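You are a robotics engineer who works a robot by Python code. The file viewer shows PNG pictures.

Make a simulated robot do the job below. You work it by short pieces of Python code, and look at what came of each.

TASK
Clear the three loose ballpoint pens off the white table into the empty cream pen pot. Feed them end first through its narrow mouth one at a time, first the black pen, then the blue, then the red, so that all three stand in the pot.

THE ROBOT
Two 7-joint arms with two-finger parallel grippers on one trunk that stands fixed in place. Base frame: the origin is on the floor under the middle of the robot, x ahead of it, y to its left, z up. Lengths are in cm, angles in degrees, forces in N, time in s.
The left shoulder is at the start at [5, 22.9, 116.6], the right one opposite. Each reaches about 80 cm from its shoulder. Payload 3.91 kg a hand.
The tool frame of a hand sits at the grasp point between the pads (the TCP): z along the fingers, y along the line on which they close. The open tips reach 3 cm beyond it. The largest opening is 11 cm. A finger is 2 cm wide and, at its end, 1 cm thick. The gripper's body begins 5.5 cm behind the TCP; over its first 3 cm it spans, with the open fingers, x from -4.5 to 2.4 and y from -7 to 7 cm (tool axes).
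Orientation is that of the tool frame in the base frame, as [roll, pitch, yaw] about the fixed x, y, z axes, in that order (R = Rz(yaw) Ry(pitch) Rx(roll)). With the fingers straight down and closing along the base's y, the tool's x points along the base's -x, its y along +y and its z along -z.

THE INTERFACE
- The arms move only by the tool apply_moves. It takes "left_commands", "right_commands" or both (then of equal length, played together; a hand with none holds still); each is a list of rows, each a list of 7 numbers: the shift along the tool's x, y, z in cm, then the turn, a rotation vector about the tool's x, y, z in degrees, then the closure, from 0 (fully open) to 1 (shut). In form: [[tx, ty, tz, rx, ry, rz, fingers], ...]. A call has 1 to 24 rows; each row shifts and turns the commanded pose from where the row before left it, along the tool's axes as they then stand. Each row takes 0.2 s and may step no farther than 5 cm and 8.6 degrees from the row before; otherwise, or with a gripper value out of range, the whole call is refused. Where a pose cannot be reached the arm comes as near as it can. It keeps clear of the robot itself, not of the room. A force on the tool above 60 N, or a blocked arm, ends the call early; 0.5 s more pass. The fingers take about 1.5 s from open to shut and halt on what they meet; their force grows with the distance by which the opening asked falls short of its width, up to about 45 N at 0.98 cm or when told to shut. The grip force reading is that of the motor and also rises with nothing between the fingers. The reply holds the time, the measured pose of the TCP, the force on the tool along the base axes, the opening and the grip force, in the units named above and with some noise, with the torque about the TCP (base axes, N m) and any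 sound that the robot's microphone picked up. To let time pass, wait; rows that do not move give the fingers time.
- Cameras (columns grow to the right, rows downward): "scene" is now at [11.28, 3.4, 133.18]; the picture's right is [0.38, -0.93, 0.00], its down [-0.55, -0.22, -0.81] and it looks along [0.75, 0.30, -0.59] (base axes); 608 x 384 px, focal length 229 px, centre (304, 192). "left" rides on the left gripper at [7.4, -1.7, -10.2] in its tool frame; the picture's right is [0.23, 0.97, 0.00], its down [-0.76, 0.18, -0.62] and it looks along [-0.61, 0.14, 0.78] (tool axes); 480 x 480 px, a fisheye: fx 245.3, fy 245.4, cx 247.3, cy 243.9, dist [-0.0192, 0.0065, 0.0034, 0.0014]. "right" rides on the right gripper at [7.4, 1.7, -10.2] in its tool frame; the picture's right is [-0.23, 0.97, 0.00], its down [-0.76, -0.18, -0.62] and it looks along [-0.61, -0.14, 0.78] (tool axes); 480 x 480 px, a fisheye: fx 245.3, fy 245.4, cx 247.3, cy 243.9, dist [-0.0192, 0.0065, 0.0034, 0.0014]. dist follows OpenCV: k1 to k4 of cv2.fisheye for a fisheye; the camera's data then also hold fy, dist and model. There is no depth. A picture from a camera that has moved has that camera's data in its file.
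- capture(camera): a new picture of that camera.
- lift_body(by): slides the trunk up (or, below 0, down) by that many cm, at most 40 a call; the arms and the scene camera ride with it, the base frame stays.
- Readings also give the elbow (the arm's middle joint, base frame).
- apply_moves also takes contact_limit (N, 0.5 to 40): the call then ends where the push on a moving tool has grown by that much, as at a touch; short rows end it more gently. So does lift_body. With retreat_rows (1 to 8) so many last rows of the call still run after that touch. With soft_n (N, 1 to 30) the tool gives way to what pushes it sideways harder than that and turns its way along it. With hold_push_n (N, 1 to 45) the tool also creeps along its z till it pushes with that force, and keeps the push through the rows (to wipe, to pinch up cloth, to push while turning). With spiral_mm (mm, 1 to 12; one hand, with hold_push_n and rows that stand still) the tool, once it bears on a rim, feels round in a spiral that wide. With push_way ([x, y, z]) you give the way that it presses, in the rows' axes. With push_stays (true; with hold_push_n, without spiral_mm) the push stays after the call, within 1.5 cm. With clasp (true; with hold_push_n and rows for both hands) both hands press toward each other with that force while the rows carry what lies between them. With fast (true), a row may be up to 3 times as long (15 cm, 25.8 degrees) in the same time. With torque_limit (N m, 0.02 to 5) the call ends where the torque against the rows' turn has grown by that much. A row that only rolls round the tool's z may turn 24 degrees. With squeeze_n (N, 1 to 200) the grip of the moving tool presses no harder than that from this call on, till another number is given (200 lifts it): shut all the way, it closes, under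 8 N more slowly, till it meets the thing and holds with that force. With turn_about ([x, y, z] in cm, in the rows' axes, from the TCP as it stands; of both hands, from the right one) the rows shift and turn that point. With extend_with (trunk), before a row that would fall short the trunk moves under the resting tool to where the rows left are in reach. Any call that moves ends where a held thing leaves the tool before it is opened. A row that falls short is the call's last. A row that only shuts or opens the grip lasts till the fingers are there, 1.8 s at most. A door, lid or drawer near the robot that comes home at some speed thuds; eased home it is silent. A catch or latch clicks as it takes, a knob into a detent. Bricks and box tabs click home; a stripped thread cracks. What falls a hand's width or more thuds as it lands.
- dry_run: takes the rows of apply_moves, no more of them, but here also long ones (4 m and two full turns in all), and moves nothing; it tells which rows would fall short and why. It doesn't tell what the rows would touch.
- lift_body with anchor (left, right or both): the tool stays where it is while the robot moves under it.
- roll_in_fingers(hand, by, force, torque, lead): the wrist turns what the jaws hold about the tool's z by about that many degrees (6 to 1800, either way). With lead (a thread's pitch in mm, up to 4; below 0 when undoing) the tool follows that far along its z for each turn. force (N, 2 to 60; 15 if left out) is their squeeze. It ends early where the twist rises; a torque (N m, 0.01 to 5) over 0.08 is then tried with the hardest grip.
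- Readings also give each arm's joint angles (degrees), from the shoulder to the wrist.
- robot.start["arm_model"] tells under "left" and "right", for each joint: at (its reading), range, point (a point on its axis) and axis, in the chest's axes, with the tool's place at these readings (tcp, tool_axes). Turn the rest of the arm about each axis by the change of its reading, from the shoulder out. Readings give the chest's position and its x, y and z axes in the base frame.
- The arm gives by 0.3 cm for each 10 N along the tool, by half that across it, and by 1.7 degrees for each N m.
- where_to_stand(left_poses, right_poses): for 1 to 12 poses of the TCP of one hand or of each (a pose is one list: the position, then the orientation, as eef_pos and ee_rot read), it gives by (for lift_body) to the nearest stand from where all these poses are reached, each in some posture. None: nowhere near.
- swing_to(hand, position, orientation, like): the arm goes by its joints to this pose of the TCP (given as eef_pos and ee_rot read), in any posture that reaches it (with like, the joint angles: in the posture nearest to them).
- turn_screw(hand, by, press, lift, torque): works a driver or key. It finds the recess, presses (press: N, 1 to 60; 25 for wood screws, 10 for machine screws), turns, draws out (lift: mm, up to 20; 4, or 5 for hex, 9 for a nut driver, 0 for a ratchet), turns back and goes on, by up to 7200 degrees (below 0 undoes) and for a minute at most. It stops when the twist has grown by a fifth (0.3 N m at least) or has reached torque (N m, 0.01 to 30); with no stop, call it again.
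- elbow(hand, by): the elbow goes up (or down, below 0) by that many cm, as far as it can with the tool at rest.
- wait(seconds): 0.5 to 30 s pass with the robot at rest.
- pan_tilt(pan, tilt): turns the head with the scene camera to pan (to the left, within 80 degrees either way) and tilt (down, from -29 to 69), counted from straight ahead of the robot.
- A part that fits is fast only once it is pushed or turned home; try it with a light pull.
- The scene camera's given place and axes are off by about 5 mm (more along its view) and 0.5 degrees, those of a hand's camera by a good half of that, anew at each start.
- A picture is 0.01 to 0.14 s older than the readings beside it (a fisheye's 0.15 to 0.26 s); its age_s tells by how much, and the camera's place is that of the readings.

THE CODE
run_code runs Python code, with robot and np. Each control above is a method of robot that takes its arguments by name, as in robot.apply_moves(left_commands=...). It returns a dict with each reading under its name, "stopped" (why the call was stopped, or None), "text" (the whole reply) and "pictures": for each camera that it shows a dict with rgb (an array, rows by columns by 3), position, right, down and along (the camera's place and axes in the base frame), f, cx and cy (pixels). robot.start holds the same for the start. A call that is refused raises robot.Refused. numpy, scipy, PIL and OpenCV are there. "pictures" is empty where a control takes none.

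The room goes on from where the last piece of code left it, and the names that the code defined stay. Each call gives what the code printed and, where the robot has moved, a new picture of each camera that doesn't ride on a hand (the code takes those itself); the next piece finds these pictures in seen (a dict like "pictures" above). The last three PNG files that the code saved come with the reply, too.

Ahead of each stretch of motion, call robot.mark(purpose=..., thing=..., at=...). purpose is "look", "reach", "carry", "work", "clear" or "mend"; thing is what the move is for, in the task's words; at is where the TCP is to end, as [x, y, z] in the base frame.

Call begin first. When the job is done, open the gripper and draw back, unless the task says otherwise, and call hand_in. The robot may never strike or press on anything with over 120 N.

Request:
begin()

```text
The code runs in /workdir/runs/start0.
time: 0.0
left_eef_pos: [32.8, 39.4, 112.27]
left_ee_rot: [-179.9, 0.0, -180.0]
left_force: [0.3, -0.3, -0.1]
left_moment: [0.03, 0.01, 0.02]
left_finger_gap: 11.01
left_grip_force: 0.1
left_joint angles: [7.8, 112.5, 7.0, 116.6, 116.8, -92.9, 27.1]
left_elbow: [5.12, 51.34, 128.64]
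right_eef_pos: [41.4, 4.05, 112.57]
right_ee_rot: [180.0, -0.1, 180.0]
right_force: [0.9, 0.2, -0.5]
right_moment: [-0.02, -0.03, 0.01]
right_finger_gap: 11.03
right_grip_force: 0.1
right_joint angles: [109.9, 7.1, -86.9, 84.8, -70.7, 97.0, -100.6]
right_elbow: [34.0, -24.86, 127.34]
trunk travel left (down, up): [-38.6, 11.7]
chest position: [0.09, 0.03, 116.69]
chest axes: [[1.0, 0.0, 0.0], [0.0, 1.0, 0.0], [0.0, 0.0, 1.0]]
head pan, tilt: [22.1, 36.4]
at 0 s; pictures: scene
```

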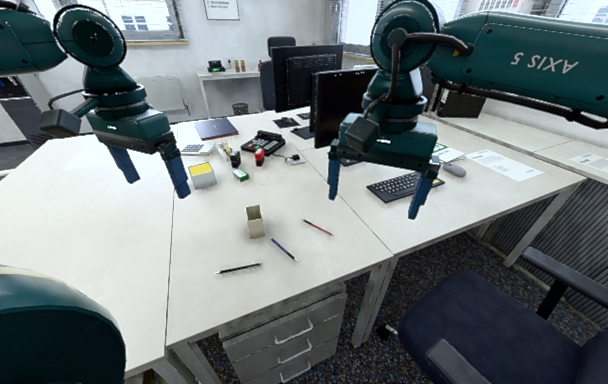

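```python
from PIL import Image
import cv2
print(robot.start.keys())
print(robot.start['arm_model'])
P={}
for c in ['scene','left','right']:
    r=robot.capture(camera=c)
    p=r['pictures'][c]; P[c]=p
    print(c,{k:v for k,v in p.items() if k!='rgb'})
im=Image.fromarray(P['scene']['rgb']).crop((190,170,370,300)).resize((1260,910),Image.BICUBIC); im.save('s.png')
Image.fromarray(P['left']['rgb']).resize((960,960),Image.BICUBIC).save('l.png')
Image.fromarray(P['right']['rgb']).resize((960,960),Image.BICUBIC).save('r.png')
```

```text
dict_keys(['stopped', 'text', 'time', 'left_eef_pos', 'left_ee_rot', 'left_force', 'left_moment', 'left_finger_gap', 'left_grip_force', 'left_joint angles', 'left_elbow', 'right_eef_pos', 'right_ee_rot', 'right_force', 'right_moment', 'right_finger_gap', 'right_grip_force', 'right_joint angles', 'right_elbow', 'trunk travel left (down, up)', 'chest position', 'chest axes', 'head pan, tilt', 'pictures', 'arm_model'])
{'left': {'at': [7.82, 112.51, 6.96, 116.56, 116.78, -92.86, 27.07], 'range': [[-66.0, 170.0], [-23.0, 147.0], [-147.0, 147.0], [2.0, 144.0], [-164.0, 164.0], [-115.0, 115.0], [-172.0, 172.0]], 'point': [[5.0, 16.46, 0.0], [5.0, 22.9, 0.0], [4.52, 31.49, 3.53], [5.32, 51.45, 12.25], [14.63, 48.69, 13.63], [32.77, 39.42, 14.66], [32.77, 39.41, 9.16]], 'axis': [[0.0, -1.0, 0.0], [0.9907, 0.0, 0.1361], [0.0521, -0.9238, -0.3792], [0.2449, 0.38, -0.892], [-0.8892, 0.4546, -0.0505], [-0.4552, -0.8904, 0.0008], [-0.0001, 0.001, 1.0]], 'slides': [False, False, False, False, False, False, False], 'tcp': [32.77, 39.4, -4.34], 'tool_axes': [[-1.0, 0.0002, -0.0001], [0.0002, 1.0, -0.001], [0.0001, -0.001, -1.0]]}, 'right': {'at': [109.92, 7.11, -86.92, 84.78, -70.69, 97.04, -100.59], 'range': [[-66.0, 170.0], [-23.0, 147.0], [-147.0, 147.0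], [2.0, 144.0], [-164.0, 164.0], [-115.0, 115.0], [-172.0, 172.0]], 'point': [[5.0, -16.46, 0.0], [5.0, -22.9, 0.0], [13.68, -24.05, 3.14], [34.12, -24.76, 10.67], [37.71, -15.82, 12.5], [41.43, 4.08, 15.01], [41.43, 4.08, 9.51]], 'axis': [[0.0, -1.0, 0.0], [0.3408, 0.0, -0.9402], [0.9329, -0.1239, 0.3381], [-0.3465, -0.0532, 0.9365], [0.1824, 0.9755, 0.123], [-0.983, 0.1838, -0.0001], [0.0002, 0.0004, -1.0]], 'slides': [False, False, False, False, False, False, False], 'tcp': [41.43, 4.09, -3.99], 'tool_axes': [[-1.0, 0.0001, -0.0002], [0.0001, 1.0, 0.0004], [0.0002, 0.0004, -1.0]]}}
scene {'position': array([ 11.28,   3.4 , 133.18]), 'right': array([ 0.3762, -0.9265,  0.    ]), 'down': array([-0.5497, -0.2232, -0.805 ]), 'along': array([ 0.7459,  0.3028, -0.5933]), 'f': 229.2, 'cx': 304.0, 'cy': 192.0, 'age_s': 0.075}
left {'position': array([ 25.35,  37.72, 122.5 ]), 'right': array([-2.272e-01,  9.739e-01, -1.000e-04]), 'down': array([0.7622, 0.1779, 0.6225]), 'along': array([ 0.6062,  0.1414, -0.7826]), 'f': 245.3, 'cx': 247.3, 'cy': 243.9, 'fy': 245.4, 'dist': array([-0.0192,  0.0065,  0.0034,  0.0014]), 'model': 'fisheye', 'age_s': 0.236}
right {'position': array([ 34.08,   5.89, 122.9 ]), 'right': array([ 2.275e-01,  9.738e-01, -8.000e-04]), 'down': array([ 0.7616, -0.1774,  0.6233]), 'along': array([ 0.6068, -0.1423, -0.782 ]), 'f': 245.3, 'cx': 247.3, 'cy': 243.9, 'fy': 245.4, 'dist': array([-0.0192,  0.0065,  0.0034,  0.0014]), 'model': 'fisheye', 'age_s': 0.211}
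at 0 s; pictures: s.png, l.png, r.png
```

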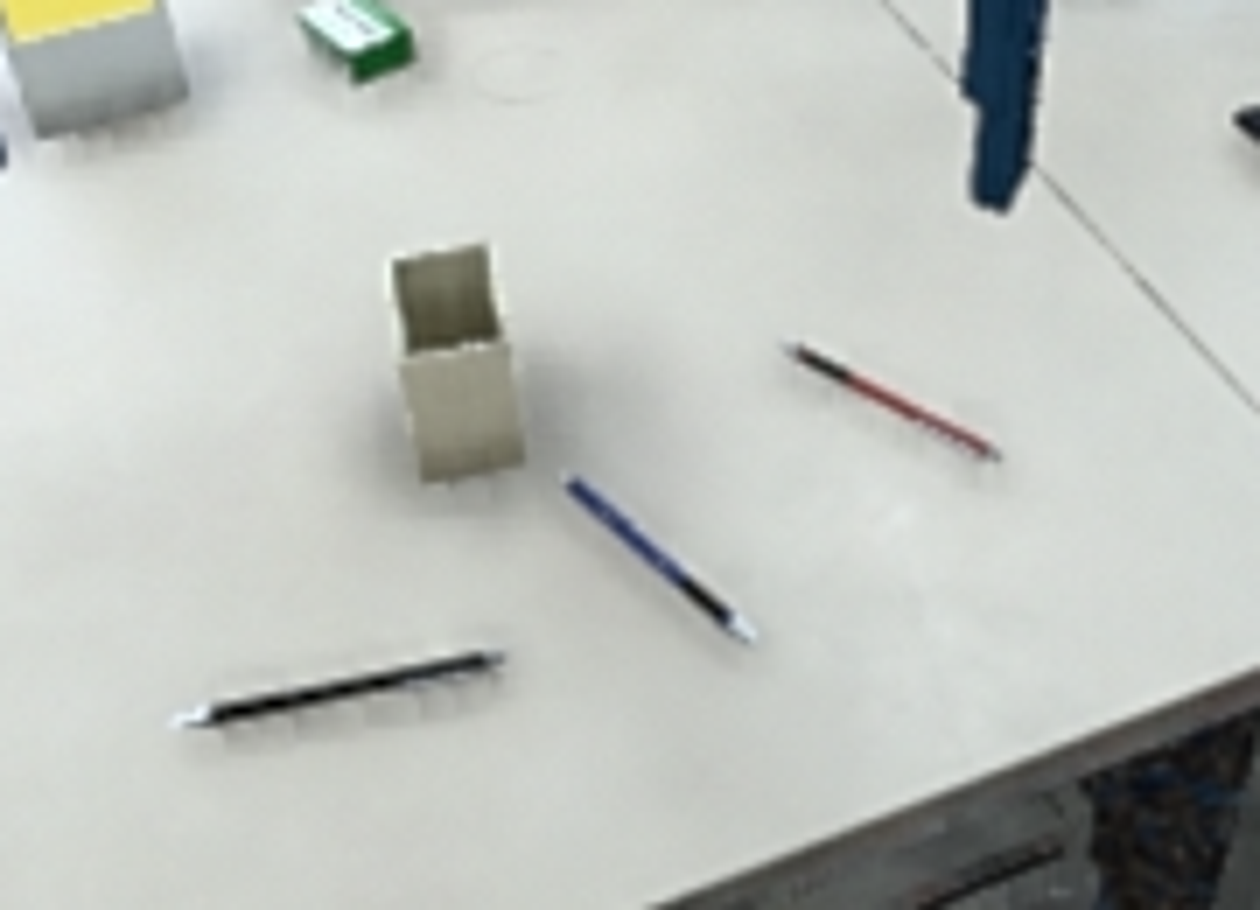

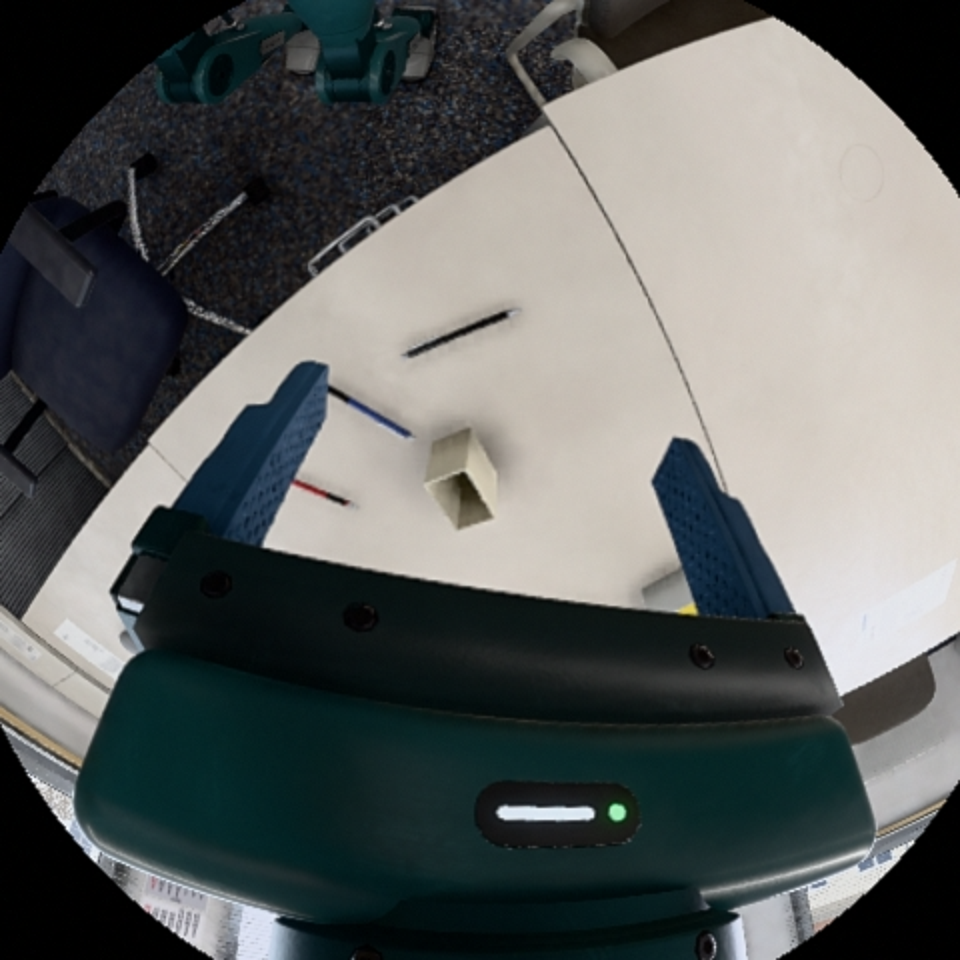

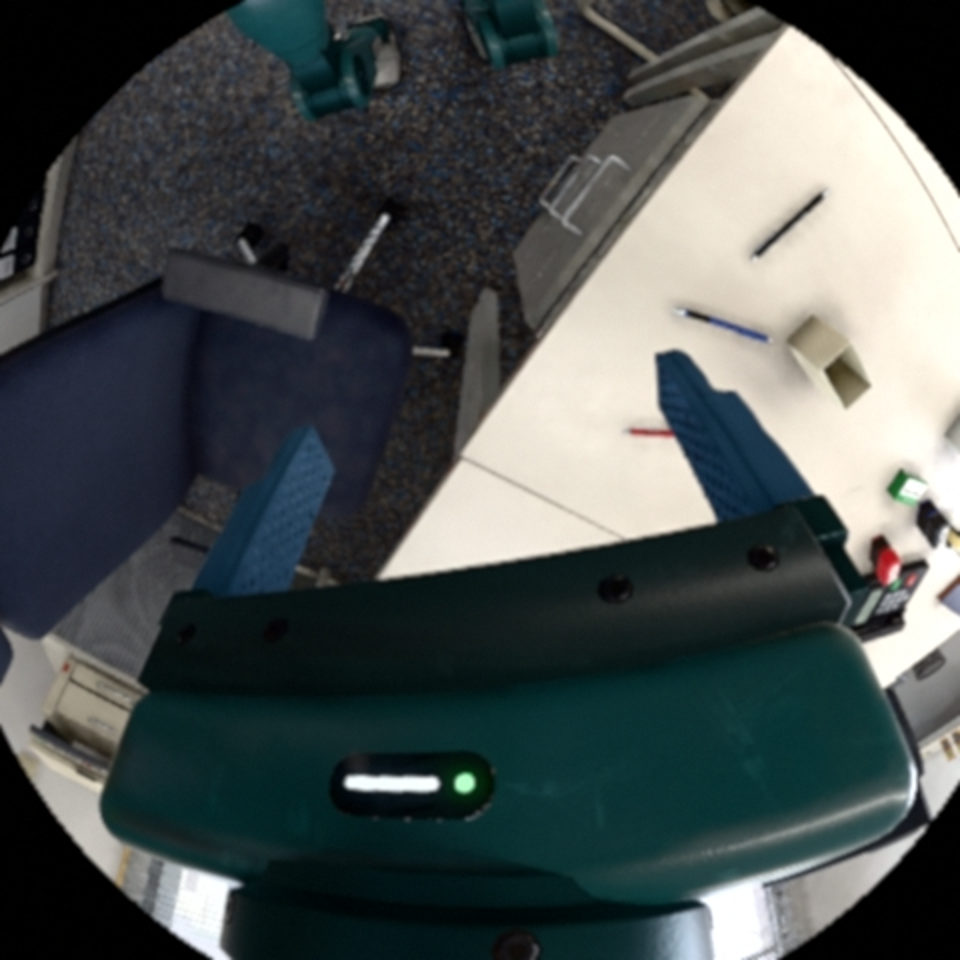

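```python
from PIL import ImageDraw
from scipy.spatial.transform import Rotation as Rot
def ray(p,u,v):
    if p.get('model')=='fisheye':
        K=np.array([[p['f'],0,p['cx']],[0,p['fy'],p['cy']],[0,0,1]])
        x=(u-p['cx'])/p['f']; y=(v-p['cy'])/p['fy']; td=np.hypot(x,y); k=p['dist']; t=td
        for _ in range(20):
            t=t-(t*(1+k[0]*t**2+k[1]*t**4+k[2]*t**6+k[3]*t**8)-td)/(1+3*k[0]*t**2+5*k[1]*t**4+7*k[2]*t**6+9*k[3]*t**8)
        d=np.array([np.sin(t)*x/td,np.sin(t)*y/td,np.cos(t)])
    else:
        d=np.array([(u-p['cx'])/p['f'],(v-p['cy'])/p['f'],1.])
    d=d[0]*np.array(p['right'])+d[1]*np.array(p['down'])+d[2]*np.array(p['along'])
    return np.array(p['position'],float),d/np.linalg.norm(d)
def proj(p,X):
    d=np.array(X,float)-p['position']; x,y,z=d@p['right'],d@p['down'],d@p['along']
    if p.get('model')=='fisheye':
        r=np.hypot(x,y); t=np.arctan2(r,z); k=p['dist']; td=t*(1+k[0]*t**2+k[1]*t**4+k[2]*t**6+k[3]*t**8)
        return np.array([p['cx']+p['f']*td*x/r,p['cy']+p['fy']*td*y/r])
    return np.array([p['cx']+p['f']*x/z,p['cy']+p['f']*y/z])
def tri(obs):
    A=np.zeros((3,3));b=np.zeros(3);rs=[ray(*o) for o in obs]
    for o,d in rs:
        M=np.eye(3)-np.outer(d,d);A+=M;b+=M@o
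    X=np.linalg.solve(A,b)
    return X,[round(float(np.linalg.norm(np.cross(X-o,d))),2) for o,d in rs]
def onz(p,u,v,z):
    o,d=ray(p,u,v); return o+d*(z-o[2])/d[2]
def crop(p,box,s,name,pts=(),grid=10):
    im=Image.fromarray(p['rgb']).crop(box).resize(((box[2]-box[0])*s,(box[3]-box[1])*s),Image.BICUBIC)
    D=ImageDraw.Draw(im)
    for u in range(-(-box[0]//grid)*grid,box[2],grid):
        x=(u-box[0]+.5)*s; D.line([x,0,x,8],fill='red'); D.text((x+2,8),str(u),fill='red')
    for v in range(-(-box[1]//grid)*grid,box[3],grid):
        y=(v-box[1]+.5)*s; D.line([0,y,8,y],fill='red'); D.text((10,y-5),str(v),fill='red')
    for X in pts:
        u,v=proj(p,X); x=(u-box[0]+.5)*s;y=(v-box[1]+.5)*s; D.ellipse([x-3,y-3,x+3,y+3],outline='magenta')
    im.save(name)
def px(box,s,x,y): return (box[0]+x/s-.5,box[1]+y/s-.5)
bs=(205,195,345,285); bl=(135,140,275,280); br=(305,85,445,225)
crop(P['scene'],bs,9,'s.png');crop(P['left'],bl,8,'l.png');crop(P['right'],br,8,'r.png')
```

```text
at 0 s; pictures: s.png, l.png, r.png
```

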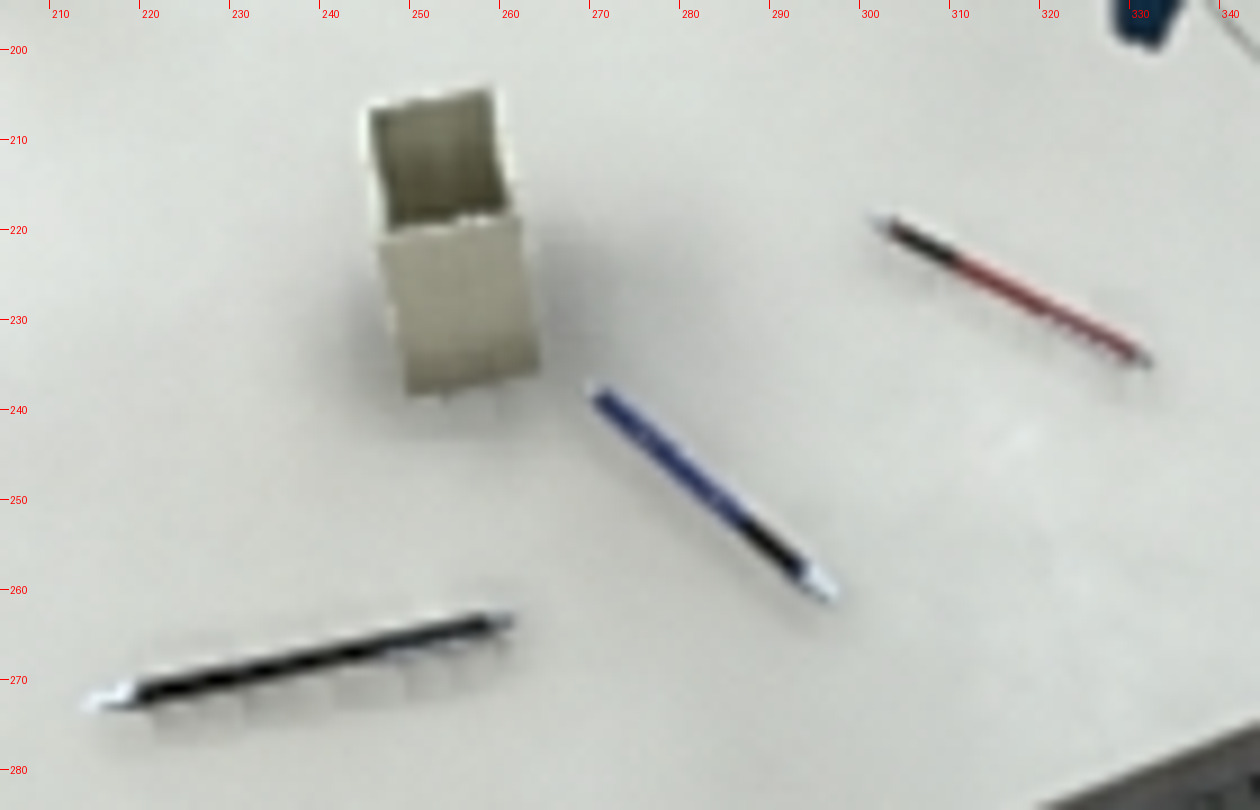

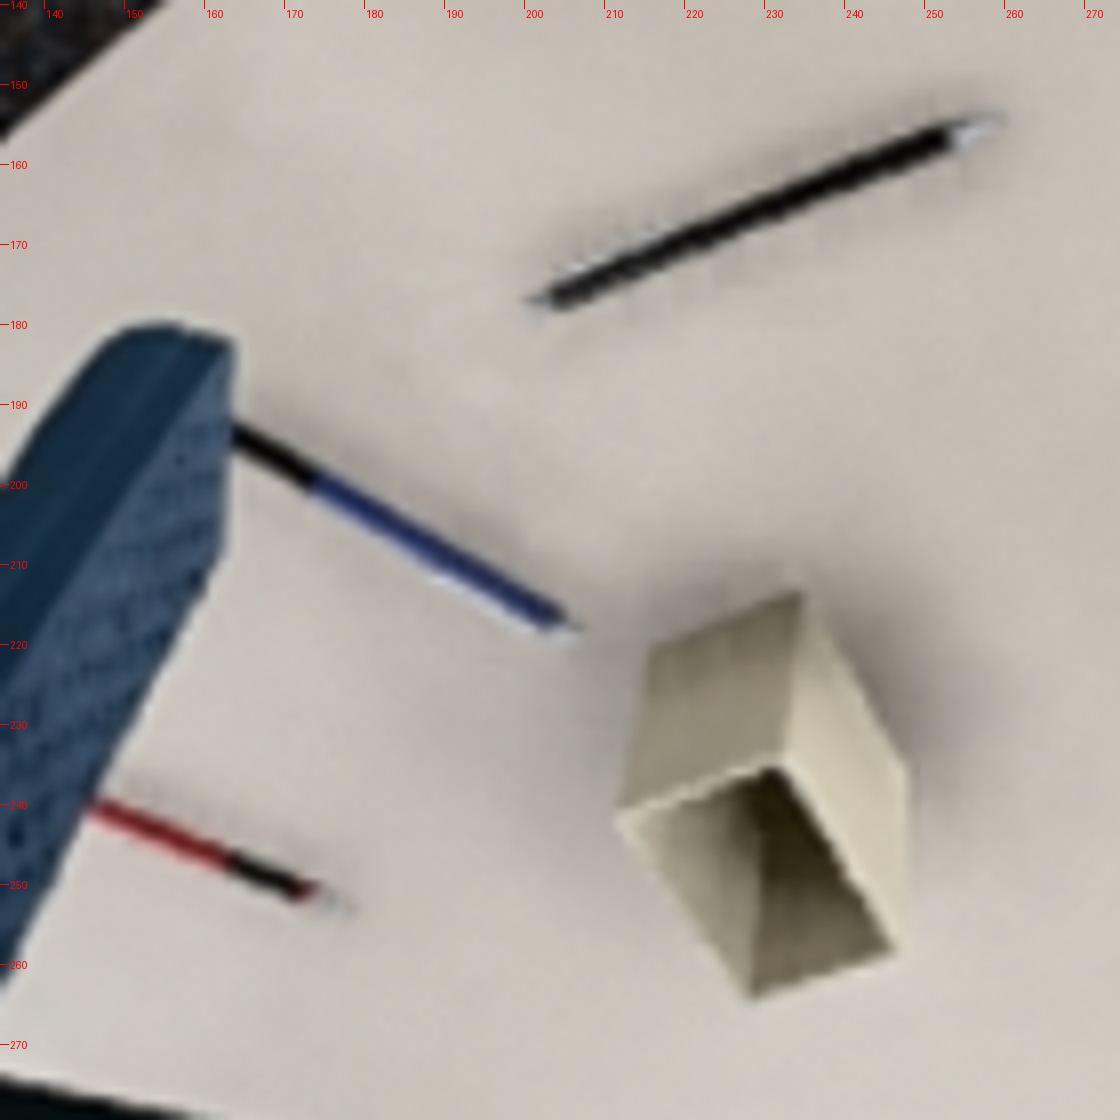

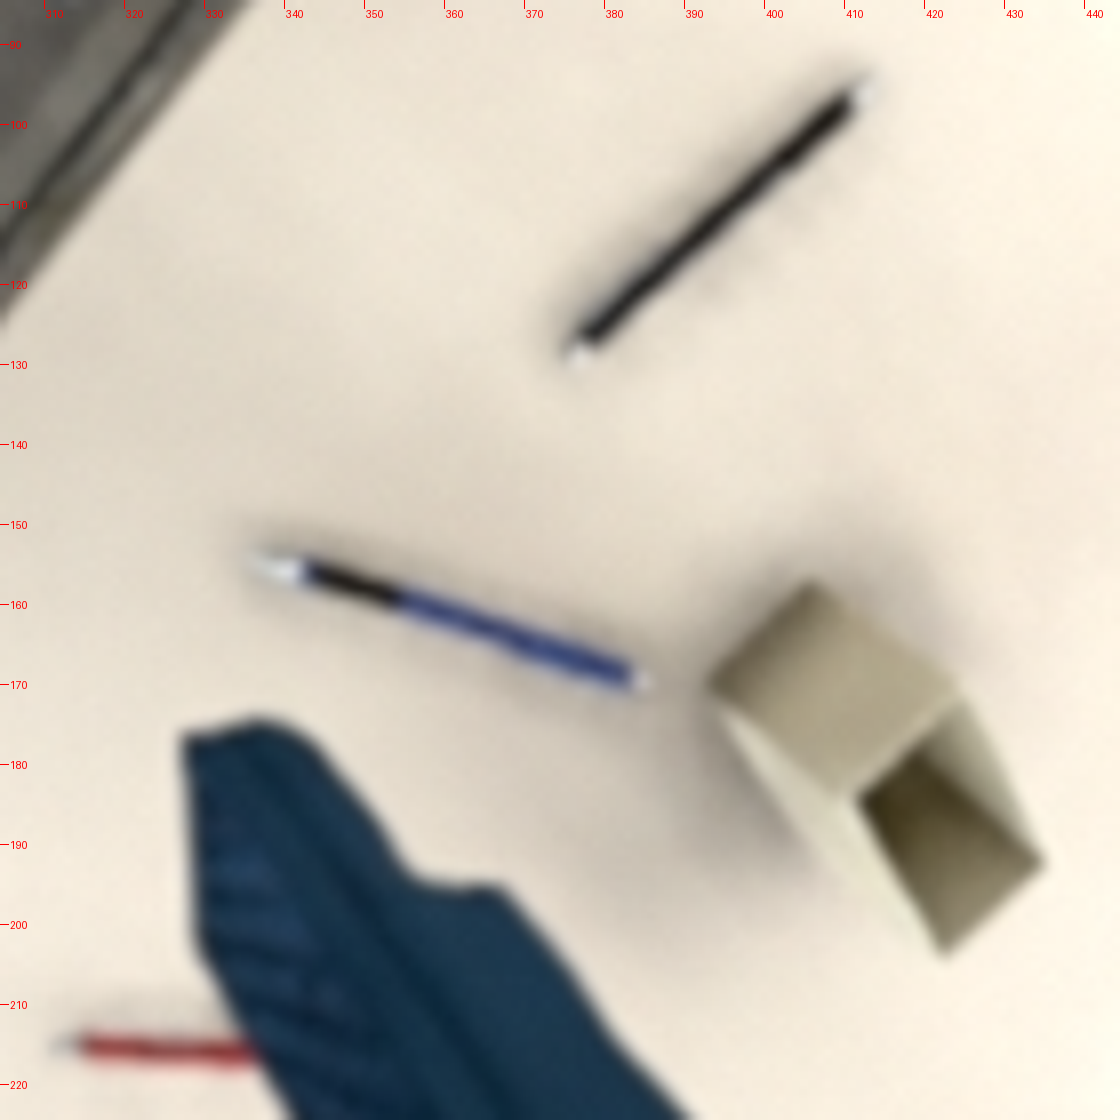

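```python
S=lambda x,y:(P['scene'],*px(bs,9,x,y)); L=lambda x,y:(P['left'],*px(bl,8,x,y)); R_=lambda x,y:(P['right'],*px(br,8,x,y))
pts={'k_front':[S(136,694),L(950,137),R_(851,103)],'k_back':[S(492,623),L(551,299),R_(586,342)],
'b_back':[S(597,394),L(562,622),R_(632,679)],'b_grip':[S(745,521),L(316,482),R_(401,599)],'b_front':[S(805,572),R_(303,571)],
'r_grip':[S(958,262),L(228,861)],'r_front':[S(889,227),L(315,893)],'r_back':[S(1137,356),R_(80,1045)],
'pot_bot_nl':[S(406,396),L(803,590),R_(811,578)],'pot_bot_nr':[S(541,372),L(648,651),R_(704,684)],
'top_nl':[S(383,231),L(776,762),R_(958,693)],'top_nr':[S(517,213),L(617,820),R_(850,800)],'top_fl':[S(369,109),L(897,952),R_(1046,862)],'top_fr':[S(491,89),L(750,1001),R_(944,959)]}
T={}
for k,o in pts.items():
    X,e=tri(o);T[k]=X;print(k,X.round(2),e, tri(o[1:])[0].round(2) if len(o)==3 else '')
for k,o in {'k_tip':L(1005,119),'k_btn':L(526,305),'b_tip':S(838,601),'b_btn':L(582,634),'r_tip':L(358,910),'r_btn':S(1153,364)}.items(): print(k,onz(*o,75.5).round(2))
```

```text
k_front [41.03 42.91 71.35] [0.62, 0.31, 0.42] [41.27 42.75 70.97]
k_back [47.99 33.05 71.61] [0.58, 0.28, 0.42] [48.27 32.85 71.23]
b_back [58.93 34.84 71.35] [0.62, 0.2, 0.51] [59.37 34.67 70.76]
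b_grip [55.31 26.71 71.62] [0.54, 0.21, 0.46] [55.67 26.49 71.11]
b_front [54.53 24.08 70.51] [0.49, 0.49] 
r_grip [70.29 24.47 72.43] [0.17, 0.17] 
r_front [70.59 27.73 72.95] [0.12, 0.12] 
r_back [69.08 15.75 71.03] [0.51, 0.51] 
pot_bot_nl [56.38 42.01 70.85] [0.71, 0.28, 0.56] [56.82 41.88 70.23]
pot_bot_nr [59.49 37.68 71.08] [0.65, 0.29, 0.47] [59.91 37.51 70.65]
top_nl [56.49 41.65 79.76] [0.69, 0.26, 0.59] [56.92 41.52 79.19]
top_nr [59.3  37.69 79.89] [0.56, 0.28, 0.42] [59.66 37.53 79.58]
top_fl [62.63 46.45 79.5 ] [0.65, 0.29, 0.52] [63.07 46.34 79.06]
top_fr [65.44 42.54 79.67] [0.56, 0.26, 0.46] [65.86 42.43 79.29]
k_tip [39.23 43.55 75.5 ]
k_btn [46.82 32.67 75.5 ]
b_tip [50.53 21.41 75.5 ]
b_btn [56.67 35.6  75.5 ]
r_tip [68.8  29.69 75.5 ]
r_btn [64.75 14.66 75.5 ]
at 0 s; pictures: none, as the robot has not moved
```

```python
for uv in [(165,347),(392,256),(586,177),(125,372)]: print('edge',onz(P['scene'],*uv,71).round(1))
print('armrest',tri([(P['scene'],527,250),(P['right'],88,265)]), tri([(P['left'],45,140),(P['right'],161,157)]),tri([(P['scene'],436,345),(P['right'],161,157)]))
DOWN=np.array([0,0,-1.])
def hv(y): return np.array([np.cos(np.radians(y)),np.sin(np.radians(y)),0])
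def Rpick(dyaw,a):
    d=hv(dyaw);a=np.radians(a)
    z=DOWN*np.cos(a)+d*np.sin(a); x=d*np.cos(a)-DOWN*np.sin(a)
    return np.column_stack([x,np.cross(z,x),z])
def rpy(R): return Rot.from_matrix(R).as_euler('xyz',degrees=True)
def mat(e): return Rot.from_euler('xyz',e,degrees=True).as_matrix()
def pose(g,R,off=2.6): return list((np.array(g)-R[:,2]*off).round(2))+list(rpy(R).round(2))
poses={'k':pose([45.7,36.4,71.5],Rpick(125,15)),'b':pose([57.3,30.6,71.5],Rpick(246,0)),'r':pose([70,20.5,71.5],Rpick(79,15)),
'ik':pose([62,43,82],Rpick(190,-55)),'ib':pose([62,43,82],Rpick(225,-68)),'ik_up':pose([62,43,92],Rpick(190,-55))}
for k,p in poses.items(): print(k,p,robot.where_to_stand(left_poses=[p])['text'])
print(robot.where_to_stand(left_poses=list(poses.values()))['text'])
from scipy.optimize import least_squares
AM=robot.start['arm_model']['left']
def fk(q,ch):
    R=np.eye(3);t=np.zeros(3);ps=[]
    for i in range(7):
        p=np.array(AM['point'][i]);ax=np.array(AM['axis'][i]);ax=ax/np.linalg.norm(ax)
        ps.append(R@p+t+[0,0,ch])
        Ri=Rot.from_rotvec(ax*np.radians(q[i]-AM['at'][i])).as_matrix()
        t=t+R@(p-Ri@p);R=R@Ri
    return R@np.array(AM['tcp'])+t+[0,0,ch],R@np.array(AM['tool_axes']).T,ps
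rng=np.array(AM['range'])
def ik(p,R,ch,q0):
    def f(q):
        a,B,_=fk(q,ch); return np.r_[a-p,20*Rot.from_matrix(B@R.T).as_rotvec(),0.002*(q-q0)]
    s=least_squares(f,np.clip(q0,rng[:,0]+3.1,rng[:,1]-3.1),bounds=(rng[:,0]+3,rng[:,1]-3));return s.x,np.linalg.norm(s.fun[:6])
for ch in [102,97,92]:
    for k,p in poses.items():
        q,e=ik(np.array(p[:3]),mat(p[3:]),ch,np.array(AM['at']));print(ch,k,q.round(),round(e,2),fk(q,ch)[2][3].round())
```

```text
edge [19.3 42.4 71. ]
edge [67.3 -5.4 71. ]
edge [154.4 -91.2  71. ]
edge [12.3 46.6 71. ]
armrest (array([ 50.16878431, -22.70904238, 100.82182557]), [0.44, 0.44]) (array([ 46.65450004, -20.52070683,  62.93593505]), [0.48, 0.48]) (array([ 46.37811684, -18.9367704 ,  66.49002723]), [0.06, 0.06])
k [np.float64(46.09), np.float64(35.85), np.float64(74.01), np.float64(180.0), np.float64(-15.0), np.float64(125.0)] by: -10.0
b [np.float64(57.3), np.float64(30.6), np.float64(74.1), np.float64(-180.0), np.float64(0.0), np.float64(-114.0)] by: -20.0
r [np.float64(69.87), np.float64(19.84), np.float64(74.01), np.float64(180.0), np.float64(-15.0), np.float64(79.0)] by: None
ik [np.float64(59.9), np.float64(42.63), np.float64(83.49), np.float64(-180.0), np.float64(55.0), np.float64(-170.0)] by: 0.0
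ib [np.float64(60.3), np.float64(41.3), np.float64(82.97), np.float64(-180.0), np.float64(68.0), np.float64(-135.0)] by: -10.0
ik_up [np.float64(59.9), np.float64(42.63), np.float64(93.49), np.float64(-180.0), np.float64(55.0), np.float64(-170.0)] by: 0.0
by: None
102 k [-63. 142.  27.  90. 111. -62. -22.] 0.0 [ 28.  41. 112.]
102 b [-63. 144.  29.  82. 124. -46.  89.] 4.51 [ 29.  40. 112.]
102 r [-63. 144.  40.  87.  99. -41. -58.] 16.82 [ 29.  40. 112.]
102 ik [-63. 117.  39.  96.  34. -31.  85.] 0.0 [ 19.  50. 108.]
102 ib [-63. 144.  25.  95.  35. -66. 132.] 1.0 [ 29.  40. 112.]
102 ik_up [-43. 120.  31.  98.  58. -34.  68.] 0.0 [ 17.  49. 113.]
97 k [-56. 140.  27.  93. 113. -68. -23.] 0.0 [ 26.  42. 109.]
97 b [-63. 144.  35.  77. 123. -57.  88.] 2.49 [ 29.  40. 107.]
97 r [-63. 144.  45.  85. 100. -48. -60.] 15.05 [ 29.  40. 108.]
97 ik [-52. 118.  35.  98.  46. -33.  76.] 0.0 [ 18.  50. 105.]
97 ib [-60. 141.  31.  96.  37. -70. 124.] 0.0 [ 27.  42. 108.]
97 ik_up [-34. 123.  27.  96.  70. -35.  59.] 0.0 [ 16.  48. 111.]
92 k [-49. 139.  28.  93. 115. -74. -25.] 0.0 [ 24.  42. 106.]
92 b [-63. 144.  43.  72. 121. -68.  88.] 1.07 [ 29.  40. 102.]
92 r [-63. 144.  51.  82. 100. -55. -62.] 13.75 [ 29.  40. 103.]
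92 ik [-43. 120.  31.  98.  58. -34.  68.] 0.0 [ 17.  49. 103.]
92 ib [-53. 141.  31.  97.  42. -69. 118.] 0.0 [ 26.  42. 106.]
92 ik_up [-28. 127.  24.  93.  82. -36.  51.] 0.0 [ 16.  47. 108.]
at 0 s; pictures: scene
```

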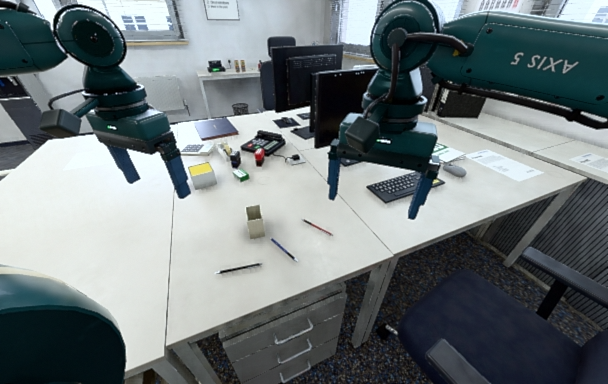

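```python
np.set_printoptions(suppress=True,linewidth=160,legacy='1.25')
def Rp(dyaw,a,t=0):
    return Rot.from_rotvec(hv(dyaw)*np.radians(t)).as_matrix()@Rpick(dyaw,a)
for e in [2,6,10,15,20,30]:
    q=np.array(AM['at']);q[3]=e;ps=fk(q,0)[2];print(e,np.linalg.norm(ps[5]-ps[1]).round(2))
for t in [8,10,12,14,16,18,20,25]:
    p=pose([70,20.5,71.5],Rp(79,0,-t));print(t,p,robot.where_to_stand(left_poses=[p])['text'])
poses['r']=pose([70,20.5,71.5],Rp(79,0,-15))
for q0 in ([90,50,90,90,70,-90,0],[90,50,-90,90,70,-90,0],[60,50,60,90,110,-90,0],[90,50,90,90,-70,90,0]):
  print(q0)
  for k,p in poses.items():
        q,e=ik(np.array(p[:3]),mat(p[3:]),95,np.array(q0,float));print(' ',k,q.round(),round(e,2),fk(q,95)[2][3].round())
```

```text
2 61.07
6 61.13
10 61.12
15 61.0
20 60.77
30 59.96
8 [69.64, 20.57, 74.07, 172.0, 0.0, 79.0] by: None
10 [69.56, 20.59, 74.06, 170.0, 0.0, 79.0] by: None
12 [69.47, 20.6, 74.04, 168.0, 0.0, 79.0] by: None
14 [69.38, 20.62, 74.02, 166.0, -0.0, 79.0] by: None
16 [69.3, 20.64, 74.0, 164.0, -0.0, 79.0] by: None
18 [69.21, 20.65, 73.97, 162.0, 0.0, 79.0] by: None
20 [69.13, 20.67, 73.94, 160.0, 0.0, 79.0] by: -20.0
25 [68.92, 20.71, 73.86, 155.0, 0.0, 79.0] by: -20.0
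[90, 50, 90, 90, 70, -90, 0]
  k [120. -20. 139.  93.  39.  53.  86.] 0.0 [ 31.  14. 109.]
  b [  61.   30.  -35.   68.   49. -112.   83.] 0.0 [30. 37. 83.]
  r [110. -20. 144.  77. -69. -38. 169.] 11.1 [ 33.  13. 104.]
  ik [ 38.  19.  15.  98.  14. -84.  -4.] 0.0 [24. 34. 73.]
  ib [ 36.  12.  -0.  97. -31. -78.  34.] 0.0 [24. 29. 71.]
  ik_up [ 52.  25.   8.  95.  18. -95.   0.] 0.0 [28. 36. 79.]
[90, 50, -90, 90, 70, -90, 0]
  k [  88.   57.  -92.   93.   84. -101.  -19.] 0.0 [24. 48. 94.]
  b [ 83.  41. -82.  68.  84. -92.  92.] 0.0 [29. 42. 92.]
  r [ 85.  15. -83.  33.  81. -75. -83.] 0.01 [35. 29. 93.]
  ik [ 80.  71. -79.  98.  48. -51.  50.] 0.0 [17. 52. 93.]
  ib [ 76.  55. -80.  97.  14. -86.  89.] 0.0 [24. 47. 91.]
  ik_up [ 92.  69. -75.  95.  58. -62.  41.] 0.0 [18. 51. 96.]
[60, 50, 60, 90, 110, -90, 0]
  k [  68.   55.  -64.   93.   72. -112.  -22.] 0.0 [23. 47. 89.]
  b [  61.   30.  -35.   68.   49. -112.   83.] 0.0 [30. 37. 83.]
  r [ 74.   9. -36.  33.  38. -86. -89.] 0.0 [35. 26. 88.]
  ik [ 35.  36.   0.  98.  26. -78.  12.] 0.0 [21. 41. 76.]
  ib [ 38.  28. -17.  97. -18. -85.  50.] 0.0 [24. 37. 75.]
  ik_up [ 52.  40.  -6.  95.  31. -89.  14.] 0.0 [25. 43. 82.]
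[90, 50, 90, 90, -70, 90, 0]
  k [123. -17. 144.  93.  33.  50.  90.] 0.0 [ 31.  15. 110.]
  b [114. -20. 132.  90.  84.  56. 169.] 7.95 [ 33.  14. 106.]
  r [101. -11. 144.  33.  45.  60.  67.] 0.0 [35. 18. 99.]
  ik [  38.   19.   18.   97. -161.   84.  169.] 1.78 [24. 33. 73.]
  ib [ 121.  -20.  144.   95. -140.   17.   15.] 1.29 [ 31.  13. 109.]
  ik_up [  52.   22.   15.   94. -161.   95.  169.] 2.32 [29. 35. 79.]
at 0 s; pictures: scene
```

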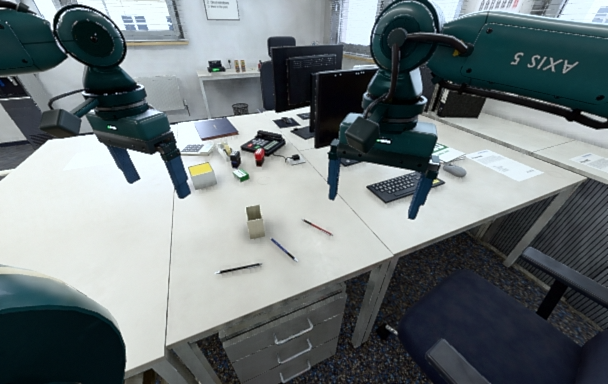

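```python
st=robot.start
def cur(r): return np.array(r['left_eef_pos'],float),mat(r['left_ee_rot'])
def toolplane(p,r,u,v,y):
    t,R=cur(r);o,d=ray(p,u,v);o=R.T@(o-t);d=R.T@d;return o+d*(y-o[1])/d[1]
for x,y,s in [(328,365,-1),(326,418,-1),(262,545,-1),(673,438,1),(652,483,1),(700,612,1)]:
    print(toolplane(P['left'],st,x/2-.5,y/2-.5,5.5*s).round(2))
crop(P['left'],(80,170,180,280),9,'f1.png');crop(P['left'],(310,205,410,315),9,'f2.png')
Rk=Rp(125,15);pk=np.array([47.,34.5,105.])
qk,e=ik(pk,Rk,116.69,np.array([88,57,-88,93,84,-101,-19.]));print(qk.round(),e)
for s in np.linspace(0,1,8):
    a,B,ps=fk(np.array(AM['at'])*(1-s)+s*qk,116.69);print(a.round(1),rpy(B).round(),ps[3].round())
```

```text
[ 0.39 -5.5   3.65]
[-1.69 -5.5   3.77]
[-1.66 -5.5  -2.4 ]
[1.09 5.5  2.14]
[-0.67  5.5   2.05]
[-0.62  5.5  -3.3 ]
[  97.   54.  -88.   90.   89. -112.  -19.] 0.000264597827443415
[ 32.8  39.4 112.4] [-180.    0.  180.] [  5.  51. 129.]
[ 32.8  42.6 110.1] [-175.    0.  179.] [  4.  53. 124.]
[ 33.7  43.6 107. ] [-170.    0.  175.] [  5.  54. 120.]
[ 35.6  42.8 104.1] [-167.    0.  167.] [  8.  54. 116.]
[ 38.3  40.8 102.1] [-166.   -1.  157.] [ 12.  53. 114.]
[ 41.2  38.2 101.5] [-168.   -3.  146.] [ 17.  52. 114.]
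[ 44.2  35.9 102.4] [-173.   -7.  134.] [ 21.  49. 116.]
[ 47.   34.5 105. ] [180. -15. 125.] [ 25.  47. 119.]
at 0 s; pictures: f1.png, f2.png
```

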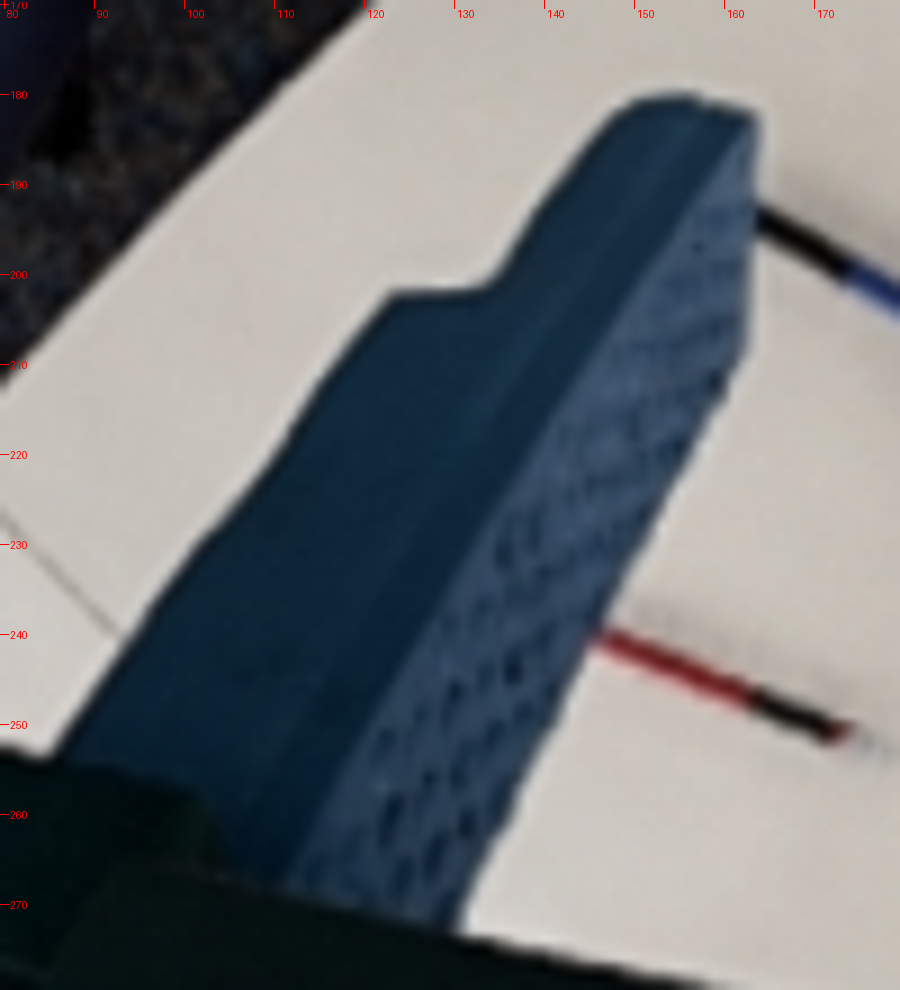

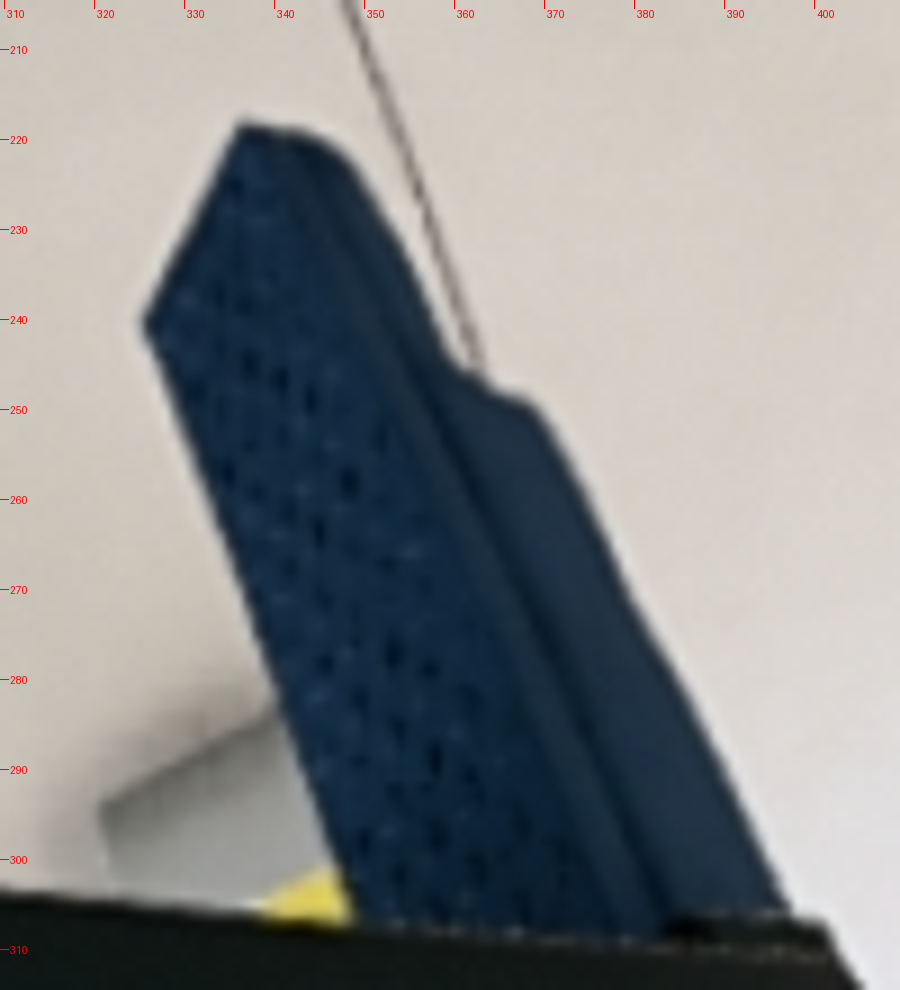

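```python
Rk=Rp(125,8);pk=np.array([46.,36.5,105.])
qk,e=ik(pk,Rk,116.69,np.array([100,55,-95,93,90,-101,-19.]))
V=[(P['left'],st)]
def snap(name=None):
    r=robot.capture(camera='left');p=r['pictures']['left'];V.append((p,r))
    if name: Image.fromarray(p['rgb']).resize((960,960),Image.BICUBIC).save(name)
    return p,r
robot.mark(purpose='reach',thing='black pen',at=[46,36.5,84])
r=robot.swing_to(hand='left',position=pk.tolist(),orientation=rpy(Rk).tolist(),like=qk.tolist());print(r['text'])
p,rr=snap('l1.png');print(rr.keys())
if not r['stopped']:
    r=robot.lift_body(by=-21);print(r['text'])
    snap('l2.png')
```

```text
time: 3.9
left_eef_pos: [46.02, 36.45, 104.94]
left_ee_rot: [179.9, -7.8, 124.9]
left_force: [-0.4, -0.3, -0.2]
left_moment: [0.04, -0.02, -0.03]
left_finger_gap: 11.01
left_grip_force: 0.1
left_joint angles: [107.7, 60.5, -100.9, 93.9, 95.8, -101.2, -22.6]
left_elbow: [21.18, 48.86, 121.46]
right_eef_pos: [41.4, 4.06, 112.57]
right_ee_rot: [180.0, -0.1, 180.0]
right_force: [0.1, -0.3, 0.0]
right_moment: [-0.01, 0.03, 0.02]
right_finger_gap: 11.03
right_grip_force: 0.0
right_joint angles: [110.4, 7.1, -87.5, 84.8, -70.2, 96.6, -100.7]
right_elbow: [33.9, -24.77, 127.37]
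trunk travel left (down, up): [-38.6, 11.7]
chest position: [0.09, 0.04, 116.73]
chest axes: [[1.0, 0.0, 0.0], [0.0, 1.0, -0.0001], [0.0, 0.0001, 1.0]]
head pan, tilt: [22.1, 36.4]
dict_keys(['stopped', 'text', 'taken', 'pictures'])
time: 7.1
left_eef_pos: [46.01, 36.63, 84.01]
left_ee_rot: [180.0, -7.8, 124.9]
left_force: [-0.7, 0.1, 0.2]
left_moment: [0.01, 0.01, -0.04]
left_finger_gap: 11.01
left_grip_force: 0.0
left_joint angles: [107.6, 60.5, -100.9, 93.8, 95.8, -101.2, -22.7]
left_elbow: [21.38, 48.86, 100.27]
right_eef_pos: [41.43, 4.06, 91.66]
right_ee_rot: [180.0, -0.1, 180.0]
right_force: [0.0, -0.3, 0.9]
right_moment: [0.02, 0.02, 0.0]
right_finger_gap: 11.03
right_grip_force: 0.0
right_joint angles: [109.7, 7.1, -86.9, 84.9, -70.9, 97.0, -100.5]
right_elbow: [34.21, -24.96, 105.99]
trunk travel left (down, up): [-17.6, 32.7]
chest position: [0.01, -0.07, 95.66]
chest axes: [[1.0, 0.0, -0.0001], [0.0, 1.0, 0.0], [0.0001, 0.0, 1.0]]
head pan, tilt: [22.1, 36.4]
at 7 s; pictures: scene, l1.png, l2.png
```

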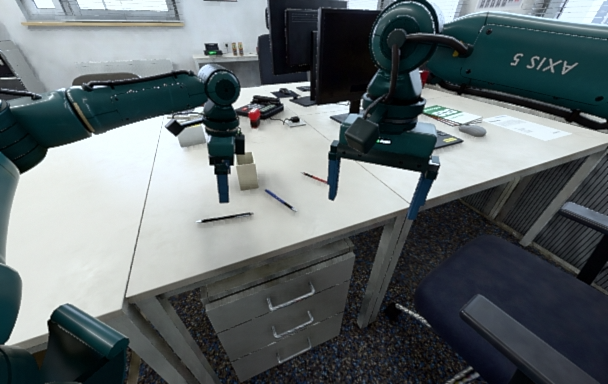

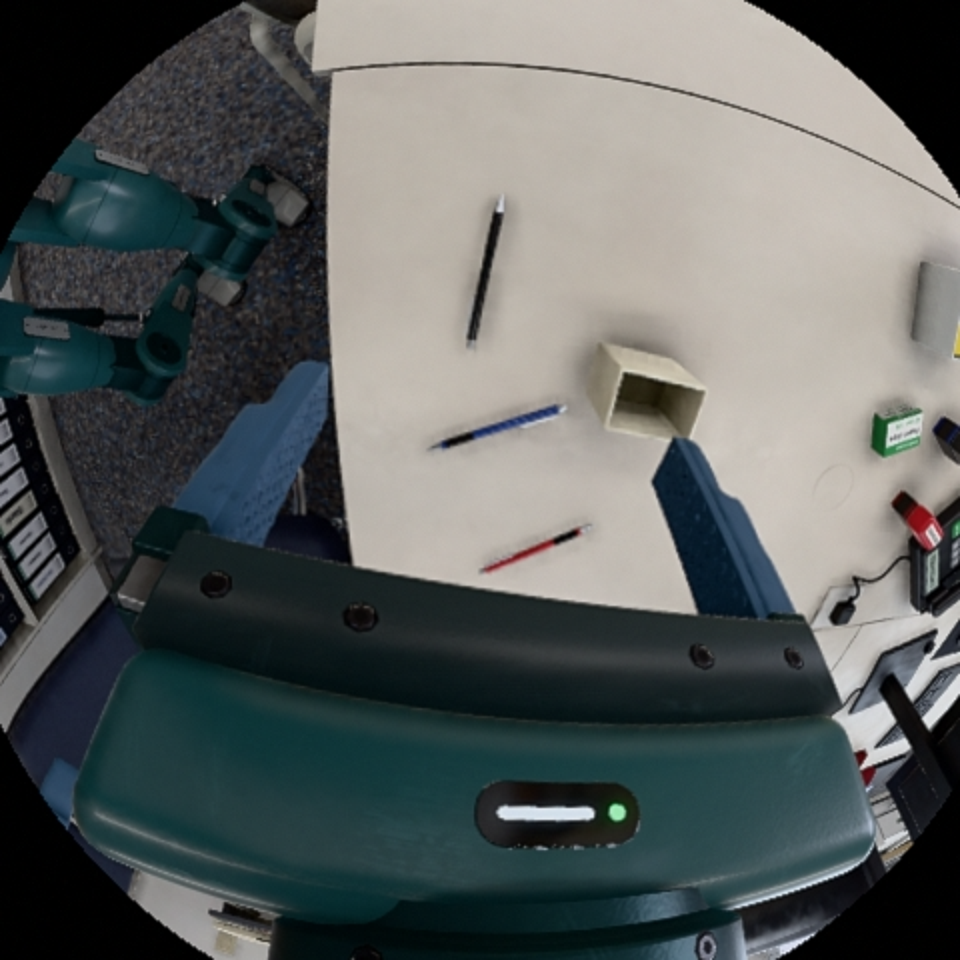

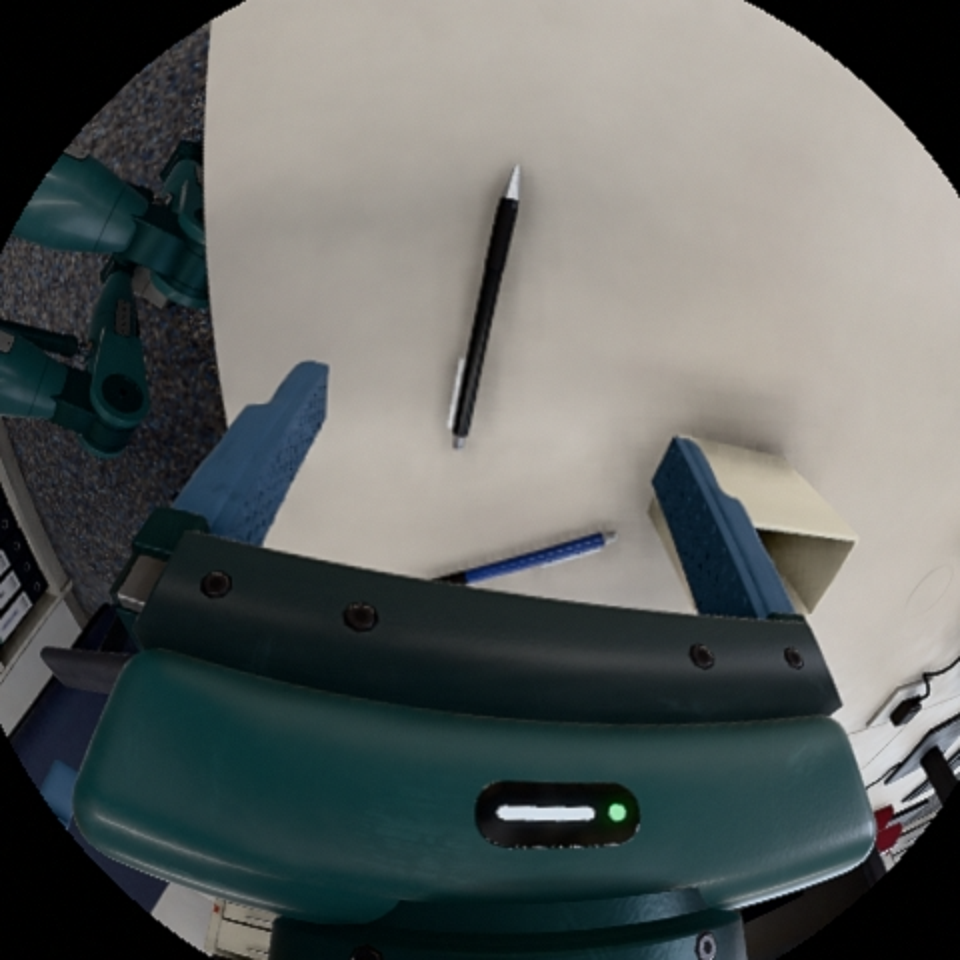

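```python
last=r
S2=seen['scene']
b1=(205,90,365,295);b2=(210,75,435,315)
crop(V[1][0],b1,6,'a.png');crop(V[2][0],b2,5,'b.png');bs2=(185,145,335,235);crop(S2,bs2,8,'c.png')
```

```text
at 7 s; pictures: a.png, b.png, c.png
```

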